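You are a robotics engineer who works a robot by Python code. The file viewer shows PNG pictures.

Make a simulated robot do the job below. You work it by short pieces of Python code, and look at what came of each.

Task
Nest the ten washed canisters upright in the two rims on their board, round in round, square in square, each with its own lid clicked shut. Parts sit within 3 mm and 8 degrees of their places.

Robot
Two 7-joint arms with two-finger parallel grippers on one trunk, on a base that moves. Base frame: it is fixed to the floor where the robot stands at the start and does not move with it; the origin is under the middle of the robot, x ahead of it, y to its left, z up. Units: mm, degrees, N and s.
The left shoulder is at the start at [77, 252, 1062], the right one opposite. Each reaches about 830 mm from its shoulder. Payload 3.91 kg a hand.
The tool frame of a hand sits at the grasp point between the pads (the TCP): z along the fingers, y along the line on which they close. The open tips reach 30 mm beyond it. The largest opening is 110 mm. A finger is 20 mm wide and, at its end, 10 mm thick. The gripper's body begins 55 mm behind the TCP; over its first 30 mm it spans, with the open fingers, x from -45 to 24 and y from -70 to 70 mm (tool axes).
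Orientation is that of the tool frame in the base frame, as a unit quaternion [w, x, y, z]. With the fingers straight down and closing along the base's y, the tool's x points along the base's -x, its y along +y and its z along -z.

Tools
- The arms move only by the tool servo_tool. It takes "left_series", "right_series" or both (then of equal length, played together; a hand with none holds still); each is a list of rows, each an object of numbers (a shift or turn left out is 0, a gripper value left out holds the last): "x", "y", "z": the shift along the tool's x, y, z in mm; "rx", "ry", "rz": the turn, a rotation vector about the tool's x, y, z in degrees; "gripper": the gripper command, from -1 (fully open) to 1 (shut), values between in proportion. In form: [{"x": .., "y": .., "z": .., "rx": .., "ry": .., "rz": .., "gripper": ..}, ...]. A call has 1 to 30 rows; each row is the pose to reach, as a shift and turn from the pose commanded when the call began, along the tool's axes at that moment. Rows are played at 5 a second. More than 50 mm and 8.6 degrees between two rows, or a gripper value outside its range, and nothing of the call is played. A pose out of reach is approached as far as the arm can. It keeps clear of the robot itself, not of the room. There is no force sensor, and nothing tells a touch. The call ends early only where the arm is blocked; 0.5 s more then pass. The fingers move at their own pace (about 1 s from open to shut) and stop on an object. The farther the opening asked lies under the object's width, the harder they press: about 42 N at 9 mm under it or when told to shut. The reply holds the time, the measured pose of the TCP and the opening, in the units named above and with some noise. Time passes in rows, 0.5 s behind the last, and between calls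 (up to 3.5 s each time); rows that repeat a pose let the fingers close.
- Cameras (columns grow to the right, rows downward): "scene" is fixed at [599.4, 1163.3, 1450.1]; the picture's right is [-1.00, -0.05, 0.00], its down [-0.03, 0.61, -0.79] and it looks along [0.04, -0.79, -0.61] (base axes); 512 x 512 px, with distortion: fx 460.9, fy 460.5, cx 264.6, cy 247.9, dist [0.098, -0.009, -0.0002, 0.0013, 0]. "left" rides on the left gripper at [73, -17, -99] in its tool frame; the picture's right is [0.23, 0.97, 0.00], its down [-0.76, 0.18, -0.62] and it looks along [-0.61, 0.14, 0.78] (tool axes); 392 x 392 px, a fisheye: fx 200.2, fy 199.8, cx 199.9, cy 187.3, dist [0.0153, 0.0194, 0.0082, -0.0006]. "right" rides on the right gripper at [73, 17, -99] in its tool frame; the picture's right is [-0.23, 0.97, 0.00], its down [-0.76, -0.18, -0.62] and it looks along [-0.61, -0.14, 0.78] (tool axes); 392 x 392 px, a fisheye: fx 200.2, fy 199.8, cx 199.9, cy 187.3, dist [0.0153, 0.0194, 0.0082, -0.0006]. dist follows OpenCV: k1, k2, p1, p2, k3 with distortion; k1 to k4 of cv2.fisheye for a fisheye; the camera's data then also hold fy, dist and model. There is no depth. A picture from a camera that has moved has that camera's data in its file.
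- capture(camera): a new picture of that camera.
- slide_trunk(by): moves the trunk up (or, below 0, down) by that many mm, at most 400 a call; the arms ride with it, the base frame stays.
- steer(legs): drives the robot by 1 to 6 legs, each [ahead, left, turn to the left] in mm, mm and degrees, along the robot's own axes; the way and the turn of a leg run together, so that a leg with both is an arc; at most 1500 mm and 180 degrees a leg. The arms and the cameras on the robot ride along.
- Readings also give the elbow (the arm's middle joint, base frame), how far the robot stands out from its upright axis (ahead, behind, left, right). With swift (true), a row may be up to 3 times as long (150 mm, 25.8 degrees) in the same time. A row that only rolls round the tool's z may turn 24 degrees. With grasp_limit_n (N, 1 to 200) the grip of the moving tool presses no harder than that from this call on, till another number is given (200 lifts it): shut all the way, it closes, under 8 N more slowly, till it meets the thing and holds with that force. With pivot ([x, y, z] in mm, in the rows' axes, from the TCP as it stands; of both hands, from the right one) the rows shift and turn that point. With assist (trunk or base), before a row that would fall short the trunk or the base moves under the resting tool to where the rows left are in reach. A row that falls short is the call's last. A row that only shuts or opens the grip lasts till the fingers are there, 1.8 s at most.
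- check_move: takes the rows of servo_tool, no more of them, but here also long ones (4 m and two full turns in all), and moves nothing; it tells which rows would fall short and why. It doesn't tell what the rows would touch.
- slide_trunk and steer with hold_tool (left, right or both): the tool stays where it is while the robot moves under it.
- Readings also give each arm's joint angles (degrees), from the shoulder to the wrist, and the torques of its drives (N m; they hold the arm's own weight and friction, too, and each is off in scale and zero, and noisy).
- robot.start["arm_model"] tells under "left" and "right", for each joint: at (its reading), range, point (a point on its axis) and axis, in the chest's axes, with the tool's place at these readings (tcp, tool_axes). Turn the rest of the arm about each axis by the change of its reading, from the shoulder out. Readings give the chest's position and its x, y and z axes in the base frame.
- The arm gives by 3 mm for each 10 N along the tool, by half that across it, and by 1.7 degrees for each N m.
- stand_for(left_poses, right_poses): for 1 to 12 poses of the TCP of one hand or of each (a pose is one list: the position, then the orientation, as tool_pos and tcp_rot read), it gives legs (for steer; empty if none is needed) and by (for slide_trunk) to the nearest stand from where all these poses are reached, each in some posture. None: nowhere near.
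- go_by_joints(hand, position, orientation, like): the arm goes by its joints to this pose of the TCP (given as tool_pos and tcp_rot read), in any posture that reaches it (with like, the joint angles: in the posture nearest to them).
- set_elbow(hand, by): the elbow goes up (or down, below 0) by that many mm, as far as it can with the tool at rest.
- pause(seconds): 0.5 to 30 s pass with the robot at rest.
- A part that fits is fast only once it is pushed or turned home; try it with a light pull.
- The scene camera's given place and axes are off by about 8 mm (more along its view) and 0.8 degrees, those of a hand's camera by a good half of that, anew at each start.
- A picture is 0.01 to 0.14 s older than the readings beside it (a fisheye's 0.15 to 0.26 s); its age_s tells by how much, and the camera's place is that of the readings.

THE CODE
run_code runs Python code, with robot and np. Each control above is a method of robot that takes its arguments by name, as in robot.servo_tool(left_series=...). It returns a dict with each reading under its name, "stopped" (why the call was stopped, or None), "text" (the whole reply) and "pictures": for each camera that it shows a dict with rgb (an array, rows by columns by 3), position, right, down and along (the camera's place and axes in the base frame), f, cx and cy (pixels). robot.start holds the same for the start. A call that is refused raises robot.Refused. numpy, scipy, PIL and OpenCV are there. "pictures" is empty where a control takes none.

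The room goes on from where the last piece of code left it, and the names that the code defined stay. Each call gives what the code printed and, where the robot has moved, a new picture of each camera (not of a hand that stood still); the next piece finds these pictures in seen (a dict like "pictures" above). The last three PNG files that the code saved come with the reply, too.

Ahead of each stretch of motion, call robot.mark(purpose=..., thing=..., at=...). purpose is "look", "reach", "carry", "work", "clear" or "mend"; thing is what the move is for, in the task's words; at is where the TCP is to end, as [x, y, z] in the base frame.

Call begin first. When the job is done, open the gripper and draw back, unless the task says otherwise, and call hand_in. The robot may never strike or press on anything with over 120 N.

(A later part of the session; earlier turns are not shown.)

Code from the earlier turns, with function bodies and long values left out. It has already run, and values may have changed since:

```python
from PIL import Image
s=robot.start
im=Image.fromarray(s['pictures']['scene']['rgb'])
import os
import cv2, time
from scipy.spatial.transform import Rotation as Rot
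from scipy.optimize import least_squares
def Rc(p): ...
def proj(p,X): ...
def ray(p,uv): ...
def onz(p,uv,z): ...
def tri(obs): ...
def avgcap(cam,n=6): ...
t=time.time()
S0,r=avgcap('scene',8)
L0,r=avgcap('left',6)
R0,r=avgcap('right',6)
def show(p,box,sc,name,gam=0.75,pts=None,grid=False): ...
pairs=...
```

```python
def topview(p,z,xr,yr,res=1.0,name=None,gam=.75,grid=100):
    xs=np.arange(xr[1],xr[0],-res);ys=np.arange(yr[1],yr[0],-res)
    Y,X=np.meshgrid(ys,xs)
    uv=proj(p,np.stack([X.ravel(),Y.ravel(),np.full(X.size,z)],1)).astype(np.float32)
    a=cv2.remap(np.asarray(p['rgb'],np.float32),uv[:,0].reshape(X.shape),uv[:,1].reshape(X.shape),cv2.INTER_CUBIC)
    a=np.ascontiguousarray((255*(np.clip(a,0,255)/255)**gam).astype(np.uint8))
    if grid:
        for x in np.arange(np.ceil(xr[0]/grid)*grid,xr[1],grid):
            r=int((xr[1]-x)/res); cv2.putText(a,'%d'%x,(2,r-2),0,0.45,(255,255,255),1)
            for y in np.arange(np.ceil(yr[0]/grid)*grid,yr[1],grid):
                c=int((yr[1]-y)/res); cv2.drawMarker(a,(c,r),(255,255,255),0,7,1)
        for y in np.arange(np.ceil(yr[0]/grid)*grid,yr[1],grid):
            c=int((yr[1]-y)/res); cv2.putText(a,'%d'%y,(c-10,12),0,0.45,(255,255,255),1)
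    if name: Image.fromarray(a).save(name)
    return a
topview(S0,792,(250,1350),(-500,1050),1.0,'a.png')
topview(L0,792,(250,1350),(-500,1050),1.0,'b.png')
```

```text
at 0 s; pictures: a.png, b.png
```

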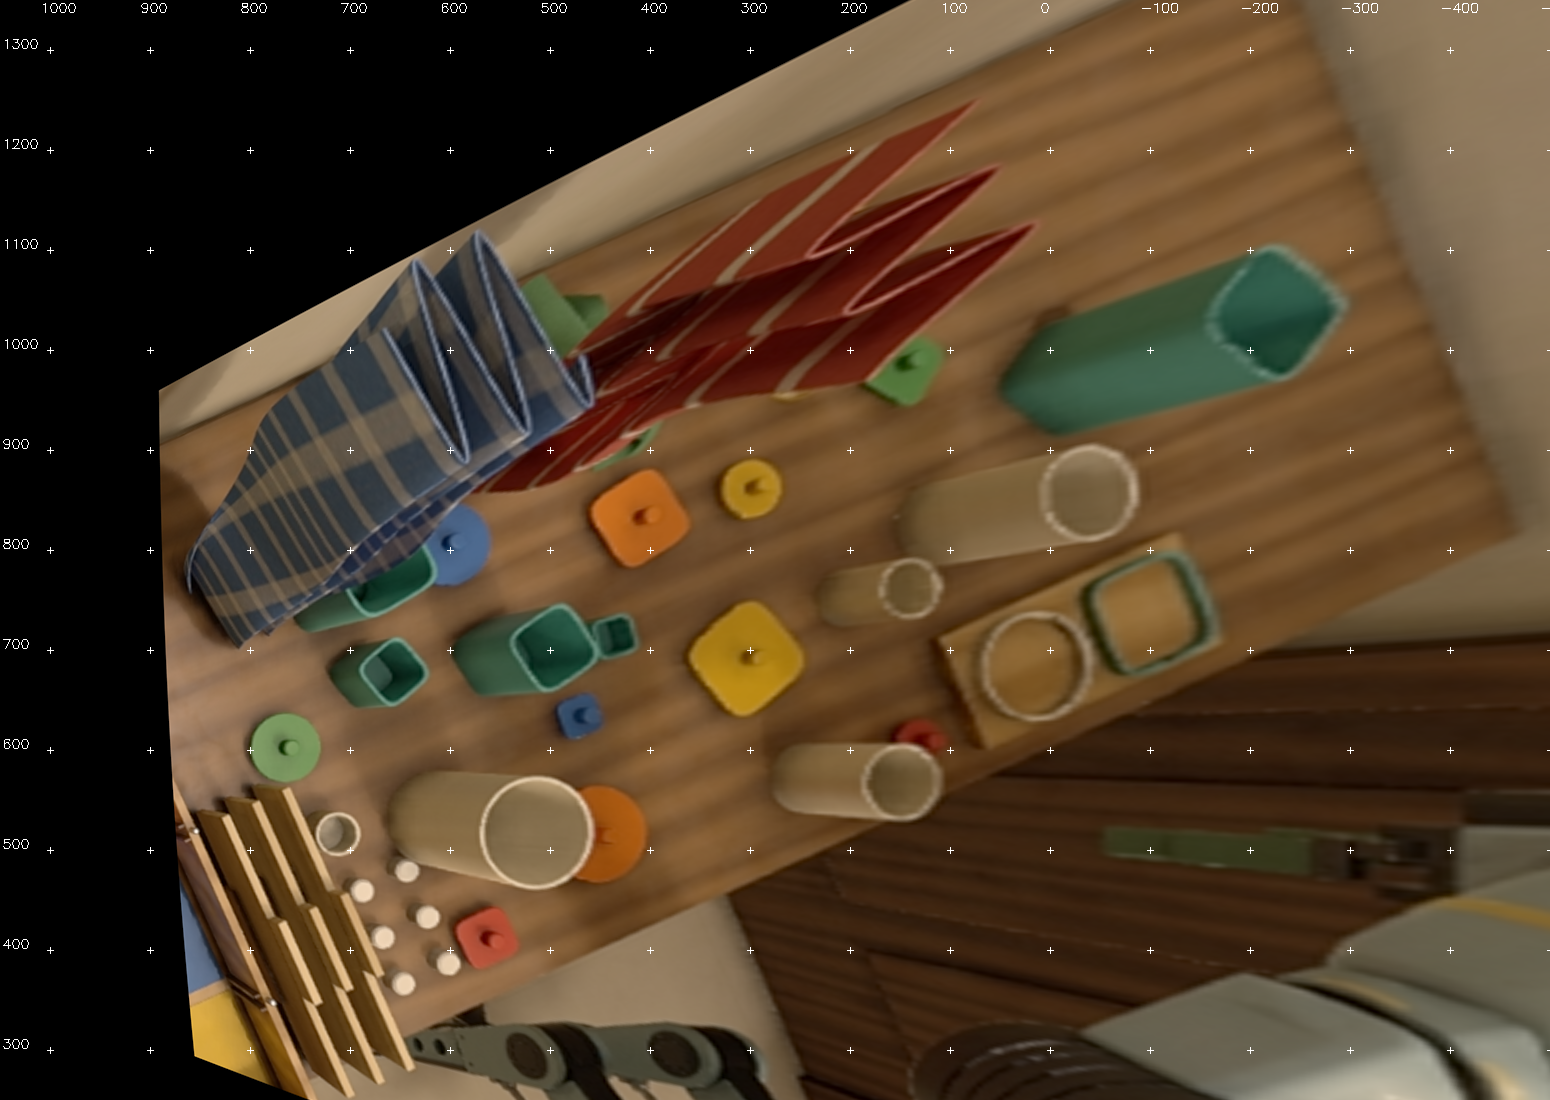

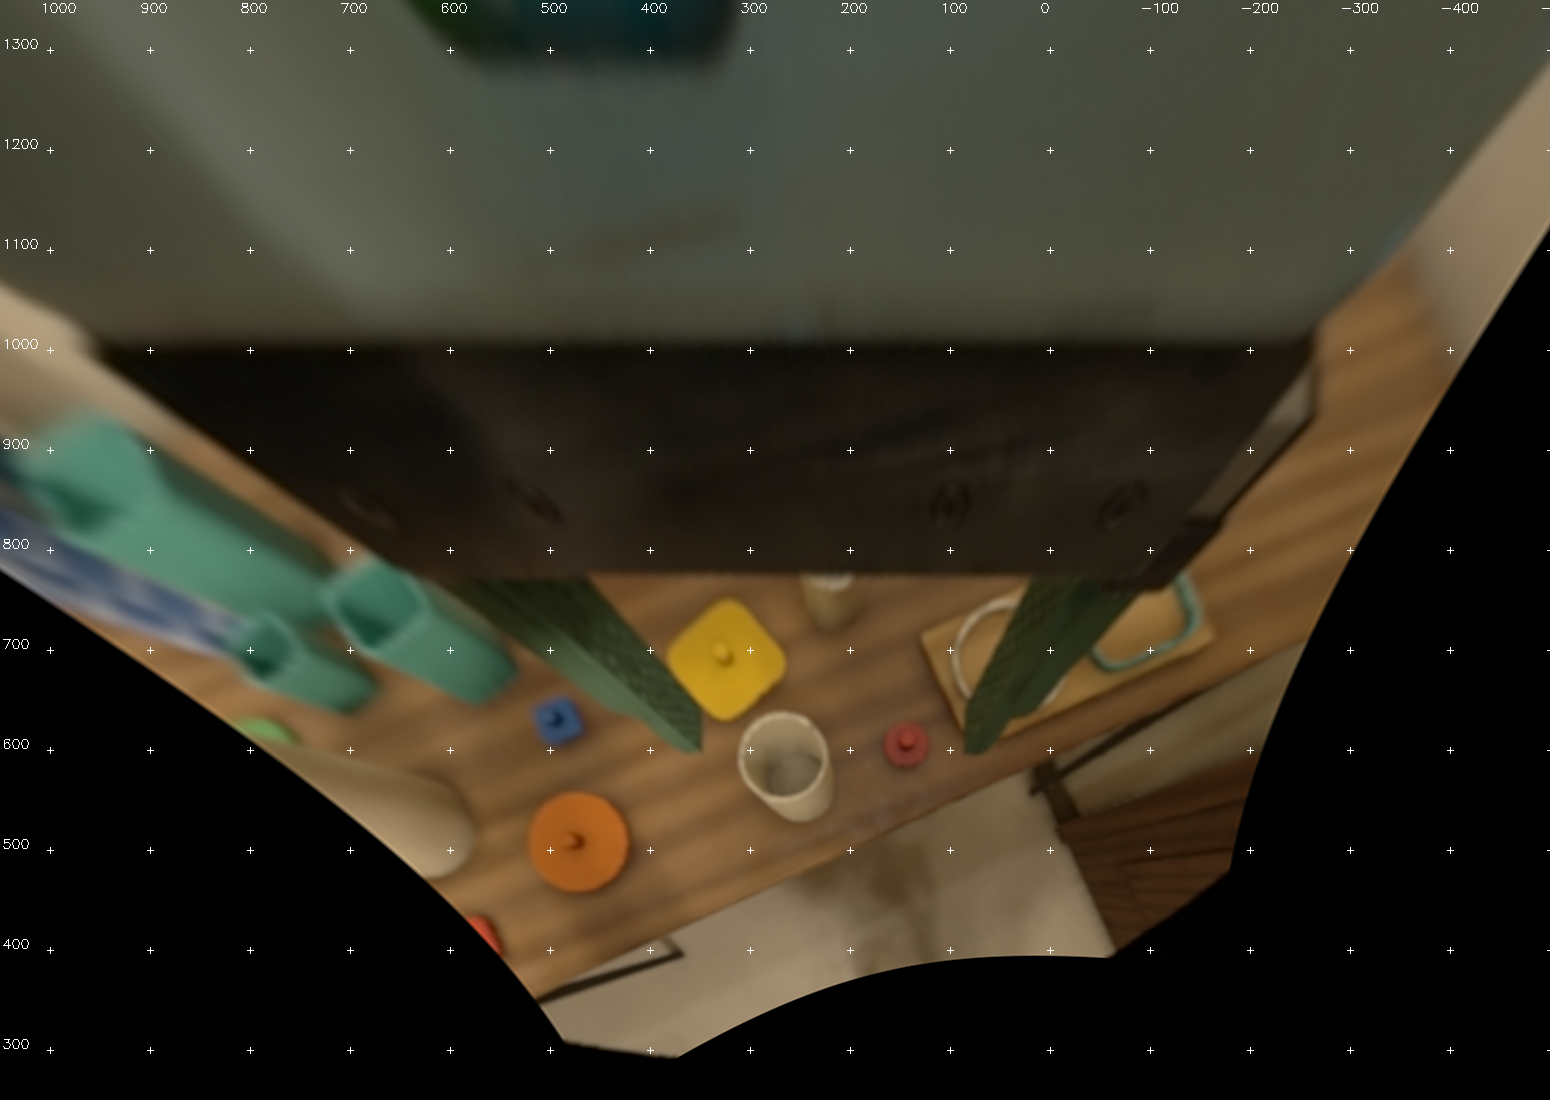

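```python
topview(L0,10,(-200,1400),(-900,1400),1.6,'a.png',grid=200)
topview(R0,10,(-200,1400),(-900,1400),1.6,'b.png',grid=200)
def ony(p,uv,y):
    r=ray(p,uv); t=(y-p['position'][1])/r[:,1]
    return p['position']+r*t[:,None]
for uv in [(409,262),(424,272),(420,310),(442,322),(425,345),(452,368)]:
    print(uv,ony(S0,uv,90).round(),ony(S0,uv,0).round())
print(onz(S0,[(230,117),(346,252),(430,360),(38,140),(42,500)],790).round())
print(onz(L0,[(0,157),(100,113),(200,86),(300,74),(380,73)],790).round())
q=[0,0,1,0]
for P in ([760,720,900],[985,150,830],[975,0,900]):
    print(robot.stand_for(left_poses=[P+q]))
```

```text
(409, 262) [[235.  90. 587.]] [[204.   0. 514.]]
(424, 272) [[185.  90. 551.]] [[150.   0. 475.]]
(420, 310) [[166.  90. 393.]] [[129.   0. 305.]]
(442, 322) [[ 88.  90. 345.]] [[ 45.   0. 252.]]
(425, 345) [[118.  90. 231.]] [[ 78.   0. 129.]]
(452, 368) [[  6.  90. 121.]] [[-43.   0.  10.]]
[[ 814. -470.  790.]
 [ 457.  314.  790.]
 [ 338.  616.  790.]
 [1412. -225.  790.]
 [ 913.  876.  790.]]
[[ 710. -258.  790.]
 [ 574.   39.  790.]
 [ 503.  196.  790.]
 [ 438.  340.  790.]
 [ 366.  492.  790.]]
{'stopped': None, 'text': 'legs: [[300.0, 150.0, 0.0]]\nby: 0.0', 'legs': [[300.0, 150.0, 0.0]], 'by': 0.0, 'pictures': {}}
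{'stopped': None, 'text': 'legs: [[450.0, 0.0, 0.0]]\nby: 0.0', 'legs': [[450.0, 0.0, 0.0]], 'by': 0.0, 'pictures': {}}
{'stopped': None, 'text': 'legs: [[450.0, 0.0, 0.0]]\nby: 0.0', 'legs': [[450.0, 0.0, 0.0]], 'by': 0.0, 'pictures': {}}
at 0 s; pictures: scene, a.png, b.png
```

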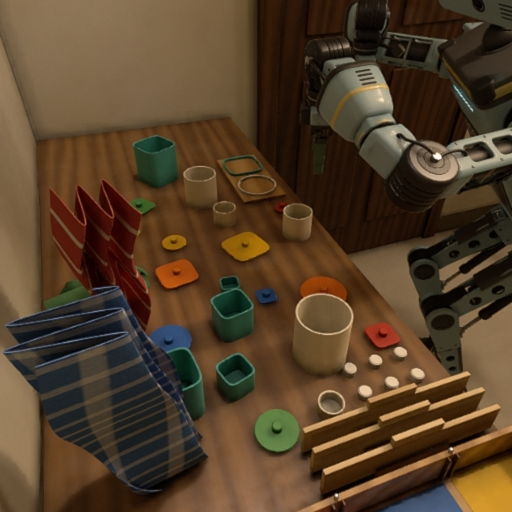

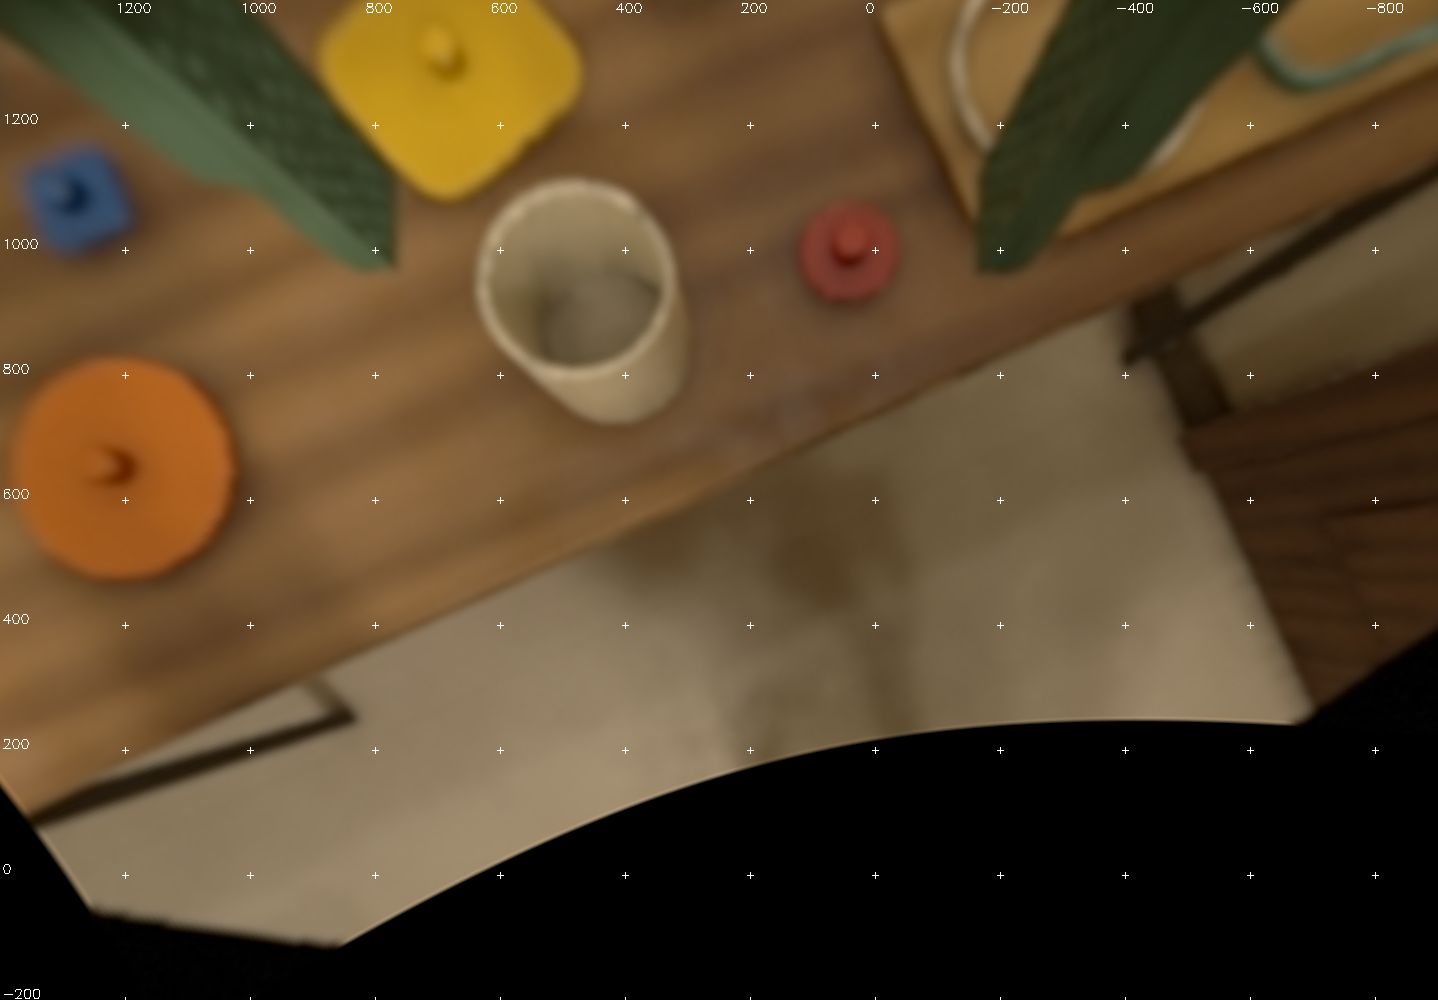

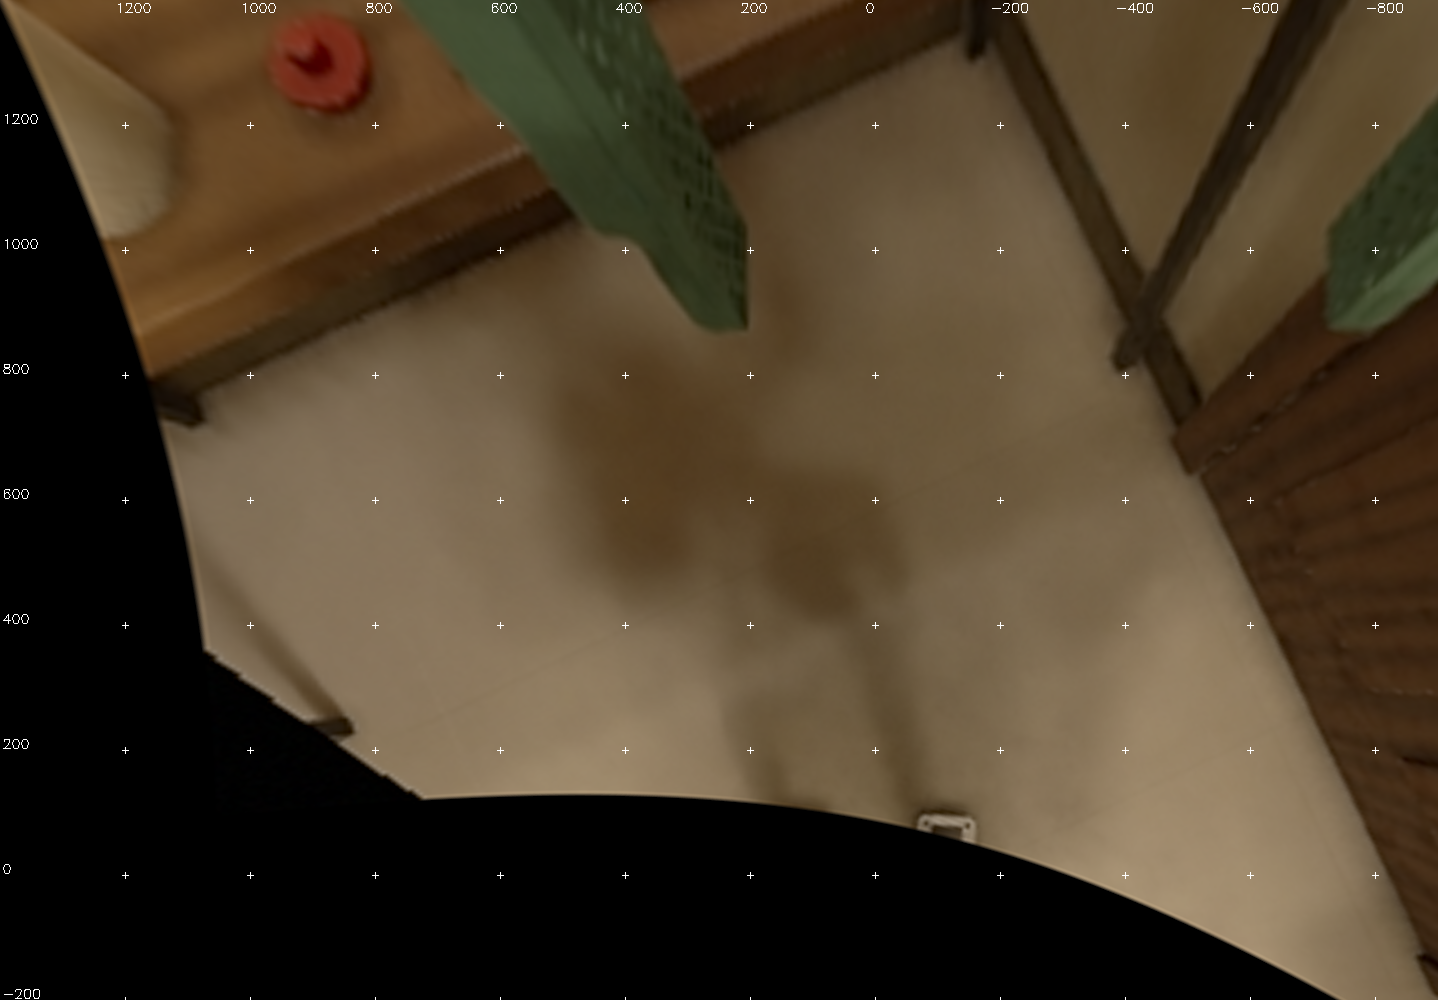

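```python
AM=robot.start['arm_model']
def fk(h,q):
    m=AM[h];R=np.eye(3);t=np.zeros(3);pts=[]
    for i in range(7):
        a=np.array(m['axis'][i]);a=a/np.linalg.norm(a);p=np.array(m['point'][i])
        pts.append(R@p+t)
        Ri=Rot.from_rotvec(a*np.radians(q[i]-m['at'][i])).as_matrix()
        t=R@(p-Ri@p)+t;R=R@Ri
    return R@np.array(m['tcp'])+t,R@np.array(m['tool_axes']).T,np.array(pts)
CH=np.array(s['chest axes']).T; CP=np.array(s['chest position'])
p,R_,pts=fk('left',AM['left']['at']);print(CH@p+CP,CH@R_,(pts@CH.T+CP).round())
def Rdown(yaw):
    return Rot.from_euler('z',yaw,degrees=True).as_matrix()@np.diag([-1.,1,-1])
def ik(h,P,R,q0=None,CH=CH,CP=CP,marg=3):
    Pc=CH.T@(np.array(P)-CP);Rc_=CH.T@R
    rg=np.array(AM[h]['range']);lo=rg[:,0]+marg;hi=rg[:,1]-marg
    q0=np.clip(AM[h]['at'] if q0 is None else q0,lo+.1,hi-.1)
    def f(q):
        p,Rr,_=fk(h,q)
        return np.r_[p-Pc,200*Rot.from_matrix(Rr@Rc_.T).as_rotvec(),0.003*(q-q0)]
    r=least_squares(f,q0,bounds=(lo,hi),max_nfev=60)
    return r.x,np.linalg.norm(r.fun[:6])
for z in (830,920,1000):
  for y in (-250,-100,100,250,500):
    o=[]
    for x in (250,300,400,500,600,650,700,750):
        q,e=ik('left',[x,y,z],Rdown(0)); o.append('%4.0f'%e)
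    print(z,y,o)
for x in (700,750,800,850):
    print(x,robot.stand_for(left_poses=[[x,250,830,0,0,1,0]])['text'].replace('\n',' '))
```

```text
[525.38589 201.      998.01039] [[-1.00004418e+00 -1.37940000e-04  1.81065474e-17]
 [-2.00000000e-04  1.00000000e+00  0.00000000e+00]
 [ 1.81065474e-17 -3.12000000e-05 -1.00004418e+00]] [[  76.  182. 1061.]
 [  76.  252. 1061.]
 [ 157.  311. 1056.]
 [ 361.  427. 1057.]
 [ 431.  365. 1099.]
 [ 525.  201. 1188.]
 [ 525.  201. 1133.]]
830 -250 ['  52', '  43', '  38', '  52', '  84', ' 105', ' 129', ' 156']
830 -100 ['   0', '   0', '   0', '   0', '   0', '  26', '  56', '  87']
830 100 ['  27', '   0', '   0', '   0', '   0', '   0', '   0', '  36']
830 250 ['  67', '  32', '   0', '   0', '   0', '   0', '   0', '  23']
830 500 ['   0', '   0', '   0', '   0', '   0', '   0', '  21', '  56']
920 -250 ['  52', '  43', '  38', '  53', '  84', ' 105', ' 128', ' 155']
920 -100 ['   0', '   0', '   0', '   0', '   0', '  26', '  56', '  87']
920 100 ['  26', '   0', '   0', '   0', '   0', '   0', '   1', '  36']
920 250 ['  68', '  31', '   0', '   0', '   0', '   0', '   0', '  24']
920 500 ['   0', '   0', '   0', '   0', '   0', '   0', '  22', '  56']
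1000 -250 ['  45', '  40', '  40', '  57', '  89', ' 110', ' 133', ' 159']
1000 -100 ['   0', '   0', '   0', '   0', '   6', '  33', '  63', '  93']
1000 100 ['   5', '   0', '   0', '   0', '   0', '   0', '   9', '  44']
1000 250 ['  44', '  10', '   0', '   0', '   0', '   0', '   0', '  31']
1000 500 ['   0', '   0', '   0', '   0', '   0', '   0', '  30', '  63']
700 legs: [[150.0, 0.0, 0.0]] by: 0.0
750 legs: [[150.0, 0.0, 0.0]] by: -100.0
800 legs: [[225.0, 0.0, 0.0]] by: 0.0
850 legs: [[300.0, 0.0, 0.0]] by: 0.0
at 0 s; pictures: scene
```

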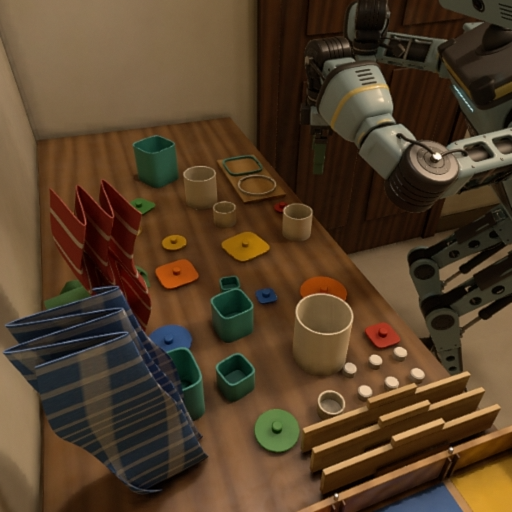

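```python
OB=dict(R1=(515,730),R2=(750,212),R3=(568,252),R4=(825,120),R5=(518,618),rimR=(690,35),
r1=(605,145),r2=(862,308),r3=(600,770),r4=(805,612),r5=(512,465),
S1=(710,466),S2=(673,697),S3=(688,567),S4=(771,733),S5=(975,5),rimS=(738,-88),
s1=(630,488),s2=(411,572),s3=(985,155),s4=(832,422),s5=(690,317))
def rel(P,st):
    c,s_=np.cos(np.radians(st[2])),np.sin(np.radians(st[2]));d=np.array(P[:2])-st[:2]
    return np.array([c*d[0]+s_*d[1],-s_*d[0]+c*d[1]])
def margin(h,P,st):
    x,y=rel(P,st)
    if h=='right':y=-y
    d=np.hypot(x-76,y-252)
    return min(615-d,d-300,y+140,(x-300) if y<330 else 999)
NU=np.array([np.cos(np.radians(24.7)),np.sin(np.radians(24.7))]);NV=np.array([-NU[1],NU[0]])
def search(items,umax=400):
    best=[]
    for U in range(200,umax+1,10):
        for V in range(-250,500,10):
            for hd in range(-10,56,5):
                st=np.r_[U*NU+V*NV,hd]
                best.append((min(margin(h,OB[k],st) for h,k in items),U,V,hd))
    best.sort(reverse=True)
    for b in best[:3]:
        st=np.r_[b[1]*NU+b[2]*NV,b[3]];print(np.round(b),st.round(),{k:int(margin(h,OB[k],st)) for h,k in items})
L=lambda t:[('left',k) for k in t.split()];Rr=lambda t:[('right',k) for k in t.split()]
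search(L('r1 R1 R2 r2 R3 r3 R4 r4 R5 r5 rimR s1 S1 S2 s2 S3'))
print();search(L('r1 R1 R2 r2 R3 r3 R4 r4 R5 r5 rimR'))
print();search(L('r1 R1 R2 r2 R3 r3 R4 s1 S1 S2 s2 S3'))
print();search(L('s3 S3 S4 s4'))
print();search(L('S5 s5 rimS s3'))
print();search(Rr('S3 S4 s4'))
print();search(Rr('S5 s5 rimS s3'))
```

```text
[ -6. 230. -50.  10.] [230.  51.  10.] {'r1': 82, 'R1': 125, 'R2': 115, 'r2': 13, 'R3': 12, 'r3': 45, 'R4': 19, 'r4': -6, 'R5': 99, 'r5': -6, 'rimR': 44, 's1': 108, 'S1': 140, 'S2': 51, 's2': 0, 'S3': 117}
[ -6. 250. -60.  15.] [252.  50.  15.] {'r1': 65, 'R1': 126, 'R2': 115, 'r2': 13, 'R3': 13, 'r3': 45, 'R4': 18, 'r4': -6, 'R5': 99, 'r5': -6, 'rimR': 12, 's1': 108, 'S1': 140, 'S2': 51, 's2': 0, 'S3': 117}
[ -7. 210. -30.   5.] [203.  60.   5.] {'r1': 88, 'R1': 129, 'R2': 110, 'r2': 9, 'R3': 17, 'r3': 47, 'R4': 13, 'r4': -6, 'R5': 97, 'r5': -5, 'rimR': 72, 's1': 109, 'S1': 138, 'S2': 52, 's2': -3, 'S3': 117}

[ -6. 230. -50.  10.] [230.  51.  10.] {'r1': 82, 'R1': 125, 'R2': 115, 'r2': 13, 'R3': 12, 'r3': 45, 'R4': 19, 'r4': -6, 'R5': 99, 'r5': -6, 'rimR': 44}
[ -6. 250. -60.  15.] [252.  50.  15.] {'r1': 65, 'R1': 126, 'R2': 115, 'r2': 13, 'R3': 13, 'r3': 45, 'R4': 18, 'r4': -6, 'R5': 99, 'r5': -6, 'rimR': 12}
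[ -7. 210. -20.   5.] [199.  70.   5.] {'r1': 96, 'R1': 134, 'R2': 104, 'r2': 5, 'R3': 23, 'r3': 52, 'R4': 6, 'r4': -6, 'R5': 93, 'r5': -6, 'rimR': 62}

[ 11. 260. -90.  20.] [274.  27.  20.] {'r1': 51, 'R1': 105, 'R2': 117, 'r2': 11, 'R3': 11, 'r3': 25, 'R4': 24, 's1': 120, 'S1': 130, 'S2': 34, 's2': 20, 'S3': 104}
[ 11. 240. -80.  15.] [251.  28.  15.] {'r1': 71, 'R1': 106, 'R2': 118, 'r2': 12, 'R3': 10, 'r3': 27, 'R4': 24, 's1': 119, 'S1': 131, 'S2': 35, 's2': 19, 'S3': 105}
[ 10. 220. -70.  10.] [229.  28.  10.] {'r1': 73, 'R1': 106, 'R2': 119, 'r2': 12, 'R3': 10, 'r3': 26, 'R4': 25, 's1': 119, 'S1': 131, 'S2': 35, 's2': 20, 'S3': 105}

[  66.  340. -110.   -5.] [355.  42.  -5.] {'s3': 66, 'S3': 66, 'S4': 66, 's4': 102}
[  65.  380. -150.    5.] [408.  23.   5.] {'s3': 76, 'S3': 65, 'S4': 66, 's4': 96}
[  65.  370. -150.    0.] [399.  18.   0.] {'s3': 91, 'S3': 65, 'S4': 65, 's4': 88}

[  44.  220. -250.  -10.] [ 304. -135.  -10.] {'S5': 54, 's5': 44, 'rimS': 66, 's3': 50}
[  42.  220. -240.  -10.] [ 300. -126.  -10.] {'S5': 49, 's5': 41, 'rimS': 75, 's3': 46}
[  41.  210. -250.  -10.] [ 295. -139.  -10.] {'S5': 46, 's5': 53, 'rimS': 72, 's3': 40}

[ 88. 290. 490.  55.] [ 59. 566.  55.] {'S3': 88, 'S4': 89, 's4': 88}
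[ 86. 290. 480.  55.] [ 63. 557.  55.] {'S3': 86, 'S4': 89, 's4': 93}
[ 84. 290. 470.  55.] [ 67. 548.  55.] {'S3': 84, 'S4': 88, 's4': 98}

[ 52. 390. 160.  15.] [287. 308.  15.] {'S5': 60, 's5': 51, 'rimS': 56, 's3': 51}
[ 51. 230.  80.  55.] [176. 169.  55.] {'S5': 59, 's5': 50, 'rimS': 57, 's3': 51}
[ 51. 260. 100.  45.] [194. 199.  45.] {'S5': 61, 's5': 57, 'rimS': 51, 's3': 50}
at 0 s; pictures: none, as the robot has not moved
```

```python
robot.mark(purpose='reach',thing='lid of the smallest round canister',at=[605,145,826])
r=robot.steer(legs=[[230,24,10]])
print(r['text'])
last=r
ps=[robot.capture(camera='left')['pictures']['left'] for i in range(4)]
for p in ps: print(p['position'],p['along'],p['right'],p['age_s'])
```

```text
time: 2.1
left_tool_pos: [713.6, 333.0, 998.2]
left_tcp_rot: [0.001, -0.087, 0.996, 0.0]
left_width: 110.0
left_joint angles: [118.7, 36.2, -62.9, 97.0, 90.1, -115.2, 60.2]
left_joint torques: [19.17, 0.33, 7.27, 0.57, -0.04, 0.0, 0.16]
left_elbow: [512.1, 526.8, 1058.8]
right_tool_pos: [657.1, -27.3, 1005.6]
right_tcp_rot: [0.0, -0.087, 0.996, -0.001]
right_width: 109.8
right_joint angles: [118.8, 34.4, -60.5, 120.1, -77.9, 115.2, -92.3]
right_joint torques: [15.56, 0.18, 6.87, -1.36, -0.05, -0.03, 0.12]
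right_elbow: [660.2, -304.1, 1060.9]
trunk travel left (down, up): [-325.0, 189.0]
robot x, y, heading: [230.7, 40.8, 10.0]
stands out: [577.0, 311.0, 505.0, 493.0]
chest position: [289.4, 56.4, 1072.2]
chest axes: [[0.8326, 0.1466, -0.5341], [-0.1735, 0.9848, -0.0001], [0.5259, 0.0928, 0.8454]]
[ 644.2  304.5 1098.2] [ 0.5731  0.244  -0.7824] [-3.923e-01  9.198e-01 -5.000e-04] 0.2
[ 644.2  304.5 1098.2] [ 0.5731  0.244  -0.7824] [-3.923e-01  9.198e-01 -5.000e-04] 0.2
[ 644.2  304.5 1098.2] [ 0.5731  0.244  -0.7824] [-3.923e-01  9.198e-01 -5.000e-04] 0.2
[ 644.2  304.5 1098.2] [ 0.5731  0.244  -0.7824] [-3.923e-01  9.198e-01 -5.000e-04] 0.2
at 2 s; pictures: scene, right, left
```

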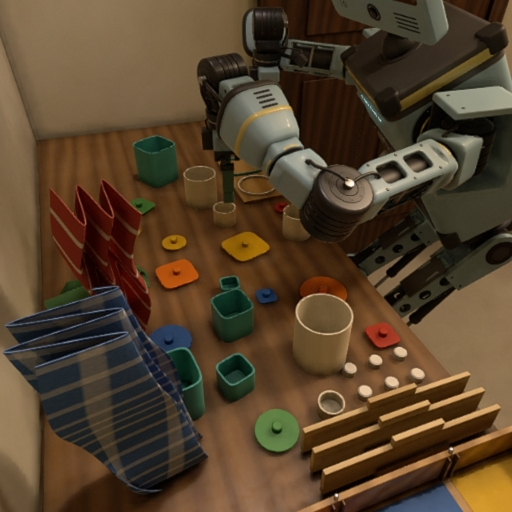

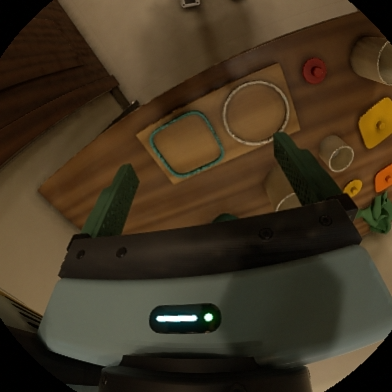

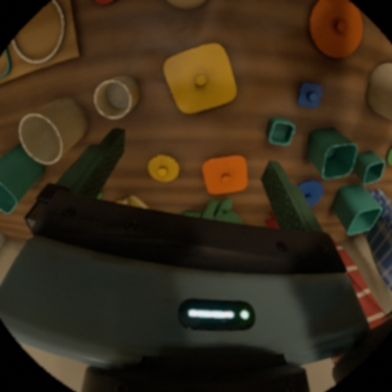

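```python
L1,_=avgcap('left',6);R1_,_=avgcap('right',6);S1_,_=avgcap('scene',4)
show(L1,(0,0,392,260),4,'a.png',gam=.6,grid=20)
show(R1_,(92,0,392,260),5,'b.png',gam=.6,grid=20)
a=topview(L1,795,(450,1150),(-150,900),.7,'c.png',gam=.6)
```

```text
at 2 s; pictures: a.png, b.png, c.png
```

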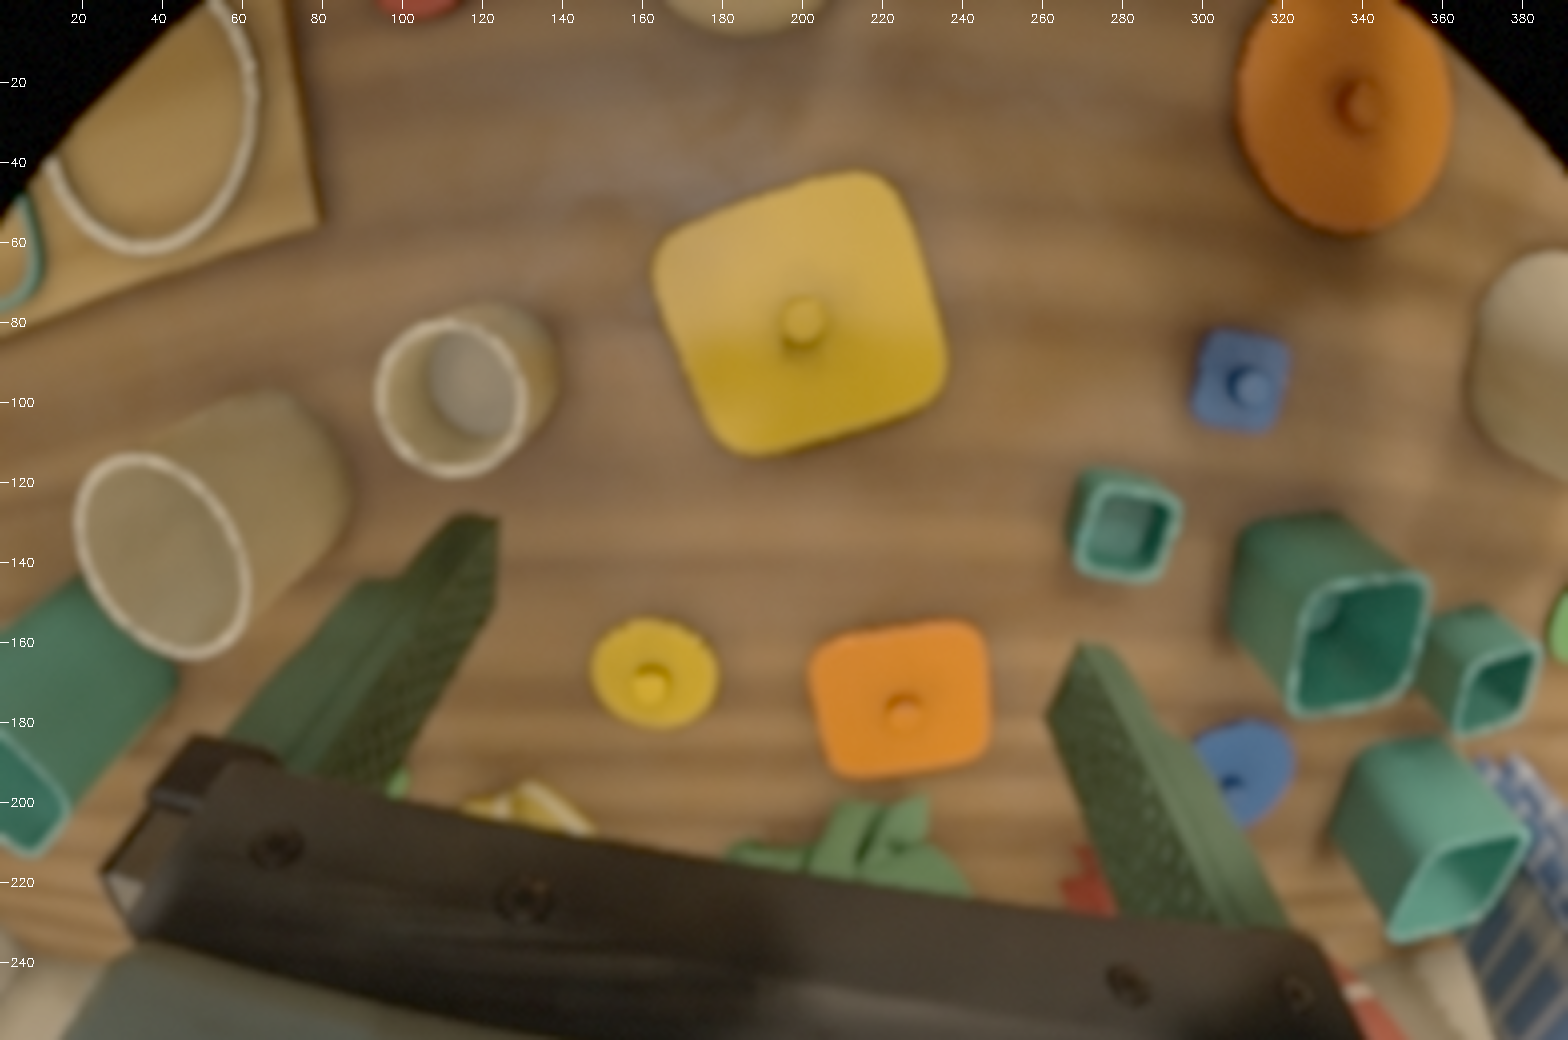

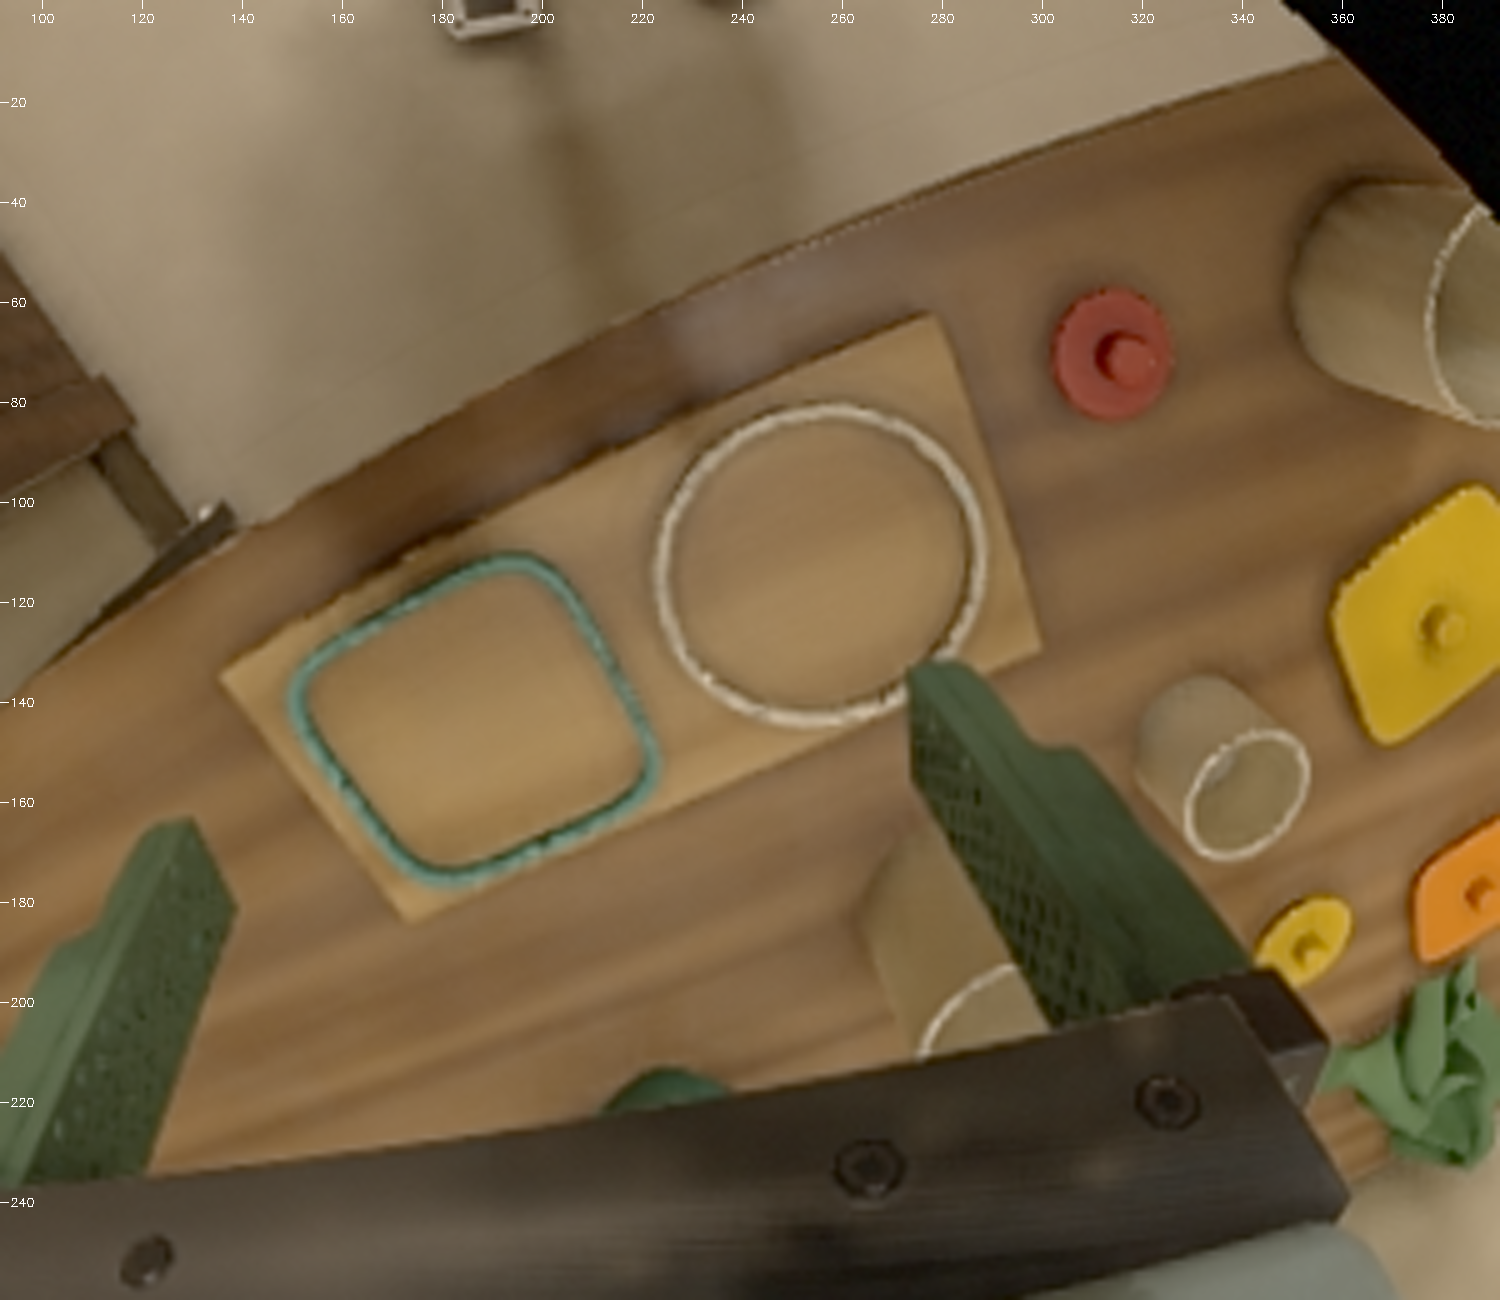

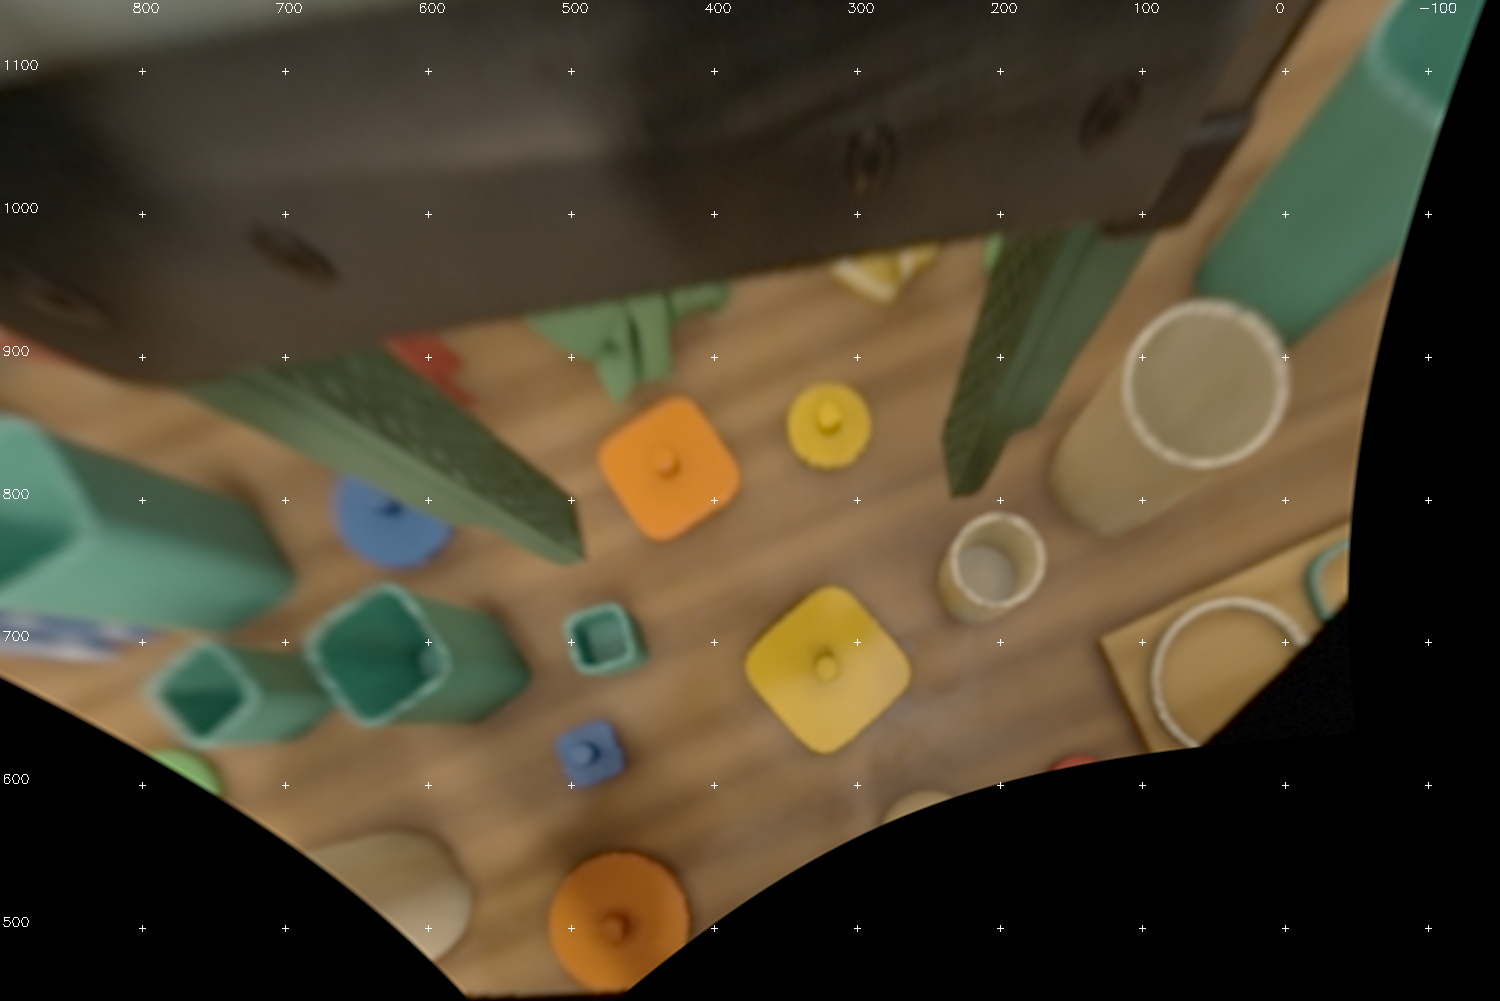

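```python
IM={'S0':S0,'L0':L0,'R0':R0,'L1':L1,'R1':R1_}
CAMOF=lambda n:{'S':'scene','L':'left','R':'right'}[n[0]]
PT={'S0':dict(r1=(282.2,202.8),s5=(244.8,242.5),r5=(323.9,287.3),s1=(265.5,291.7),r2=(173.3,238.5),s4=(176,268.7),s3=(138,203.2),R2=(223.8,206.8),R4=(199.2,173),R3=(297.3,211),S1=(229.2,282.2),
 bA=(244.2,201.7),bB=(285.3,193.7),bC=(253.2,154.2),bD=(216.2,160),S3=(231.5,303),S2=(235,368.8)),
'L0':dict(r1=(155.5,141.5),s5=(240.8,197.7),r5=(343.3,136.9),s1=(320.4,188.3),R3=(228.5,146),S3=(340.4,227),S2=(371.2,219.8),S4=(365.4,253.5),bA=(144.5,186.4),bC=(26.2,163)),
'R0':dict(r1=(353.6,172.5),R2=(365.9,218),r2=(375.5,226.7)),
'L1':dict(s5=(200.5,79.3),r5=(340.8,25.5),s1=(312.5,96.5),r2=(162.3,171.5),s4=(225.8,178.3),R2=(112.3,99),R4=(40.3,138.5),S1=(281.3,132.8),S3=(339,161),S2=(373.8,171.5),S4=(363.8,219.8),bA=(79.3,55.5)),
'R1':dict(r1=(317.1,71.7),s5=(380.5,125.9),r2=(353.5,190.1),s4=(388.9,179.1),R2=(340.9,158.5),bA=(299.5,129.5),bB=(278.5,62.1),bC=(135.5,135.3),bD=(174.1,183.9))}
def corr(p,m,e=None):
    q=dict(p);R=Rc(p)
    pos=p['position']+R.T@m[:3]; R=Rot.from_rotvec(np.radians(m[3:6])).as_matrix()@R
    if e is not None:
        pos=pos+e[:3]; R=Rot.from_rotvec(np.radians(e[3:6])).as_matrix()@R
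    q['position']=pos;q['right'],q['down'],q['along']=R
    return q
names=sorted({k for d in PT.values() for k in d})
X0={k:tri([(IM[i],PT[i][k]) for i in PT if k in PT[i]])[0] if sum(k in PT[i] for i in PT)>1 else onz(S0,PT['S0'][k],810)[0] for k in names}
cams=['scene','left','right'];ims=list(IM)
def f(x):
    M=x[:18].reshape(3,6);E=x[18:18+6*len(ims)].reshape(-1,6);X=x[18+6*len(ims):].reshape(-1,3)
    o=[M[0]/[6,6,8,.5,.5,.5],M[1]/[2.5,2.5,3.5,.3,.3,.3],M[2]/[2.5,2.5,3.5,.3,.3,.3],(E/[.7,.7,.7,.1,.1,.1]).ravel()]
    for j,i in enumerate(ims):
        q=corr(IM[i],M[cams.index(CAMOF(i))],E[j])
        for k,uv in PT[i].items(): o.append((proj(q,X[names.index(k)])[0]-uv)/.5)
    kz=np.array([X[names.index(k),2] for k in names if k[0] in 'rs']);o.append((kz-kz.mean())/.3)
    kz=np.array([X[names.index(k),2] for k in names if k[0]=='b']);o.append((kz-kz.mean())/.3)
    return np.concatenate(o)
x0=np.r_[np.zeros(18+6*len(ims)),np.array([X0[k] for k in names]).ravel()]
r=least_squares(f,x0,loss='soft_l1')
print(r.cost,len(r.fun));MT={c:r.x[6*i:6*i+6] for i,c in enumerate(cams)};print(MT)
XB=dict(zip(names,r.x[18+6*len(ims):].reshape(-1,3)))
for k in names:print(k,XB[k].round(1))
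def nomcam(h):
    sg=-1 if h=='left' else 1
    p=dict(IM['L0' if h=='left' else 'R0']);return p
# camera in tool frame
def camtool(h):
    p0=robot.start['pictures'][h];Rt=Rdown(0)
    Rm=Rc(p0)@Rt
    p=dict(p0);p['position']=np.array([73,-17 if h=='left' else 17,-99.]);p['right'],p['down'],p['along']=Rm
    return p
for h in('left','right'):
    print(Rc(camtool(h)))
    print(proj(corr(camtool(h),MT[h]),[[10,-55,30],[-10,-55,30],[10,55,30],[-10,55,30]]).round(1))
```

```text
19.941039255366398 161
{'scene': array([ 8.33915676e+00,  6.40152195e+00, -6.64708075e+00,  4.49580369e-03,
        7.84957467e-03,  8.58776021e-01]), 'left': array([ 1.38144159,  2.63317569,  3.94589017, -0.34143643, -0.32997541,
        0.00416714]), 'right': array([-3.77338133, -0.98878259, -2.45160173, -0.07597226,  0.26662642,
       -0.31321873])}
R2 [743.4 220.  835.3]
R3 [564.1 253.3 853.9]
R4 [816.8 129.6 875. ]
S1 [700.1 471.2 814.3]
S2 [660.9 700.1 834.1]
S3 [682.2 571.5 854.4]
S4 [748.9 734.7 878.6]
bA [703.7 138.1 801.3]
bB [594.2  88.2 801.3]
bC [ 702.2 -142.6  801.3]
bD [809.7 -90.3 801.3]
r1 [601.8 150.2 808.6]
r2 [849.1 323.5 808.5]
r5 [505.8 466.2 808.6]
s1 [623.8 487.1 808.5]
s3 [971.  181.1 808.6]
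s4 [818.8 432.3 808.7]
s5 [682.5 323.7 808.5]
[[ 0.2262  0.9741  0.001 ]
 [-0.7621  0.1776 -0.6226]
 [-0.6066  0.14    0.7826]]
[[123.8 128.9]
 [122.8 153.3]
 [270.4 159.5]
 [260.5 180. ]]
[[-0.2251  0.9744 -0.002 ]
 [-0.7621 -0.1774 -0.6227]
 [-0.607  -0.1387  0.7826]]
[[134.2 164.4]
 [143.7 183.9]
 [275.5 135. ]
 [276.3 158. ]]
at 2 s; pictures: none, as the robot has not moved
```

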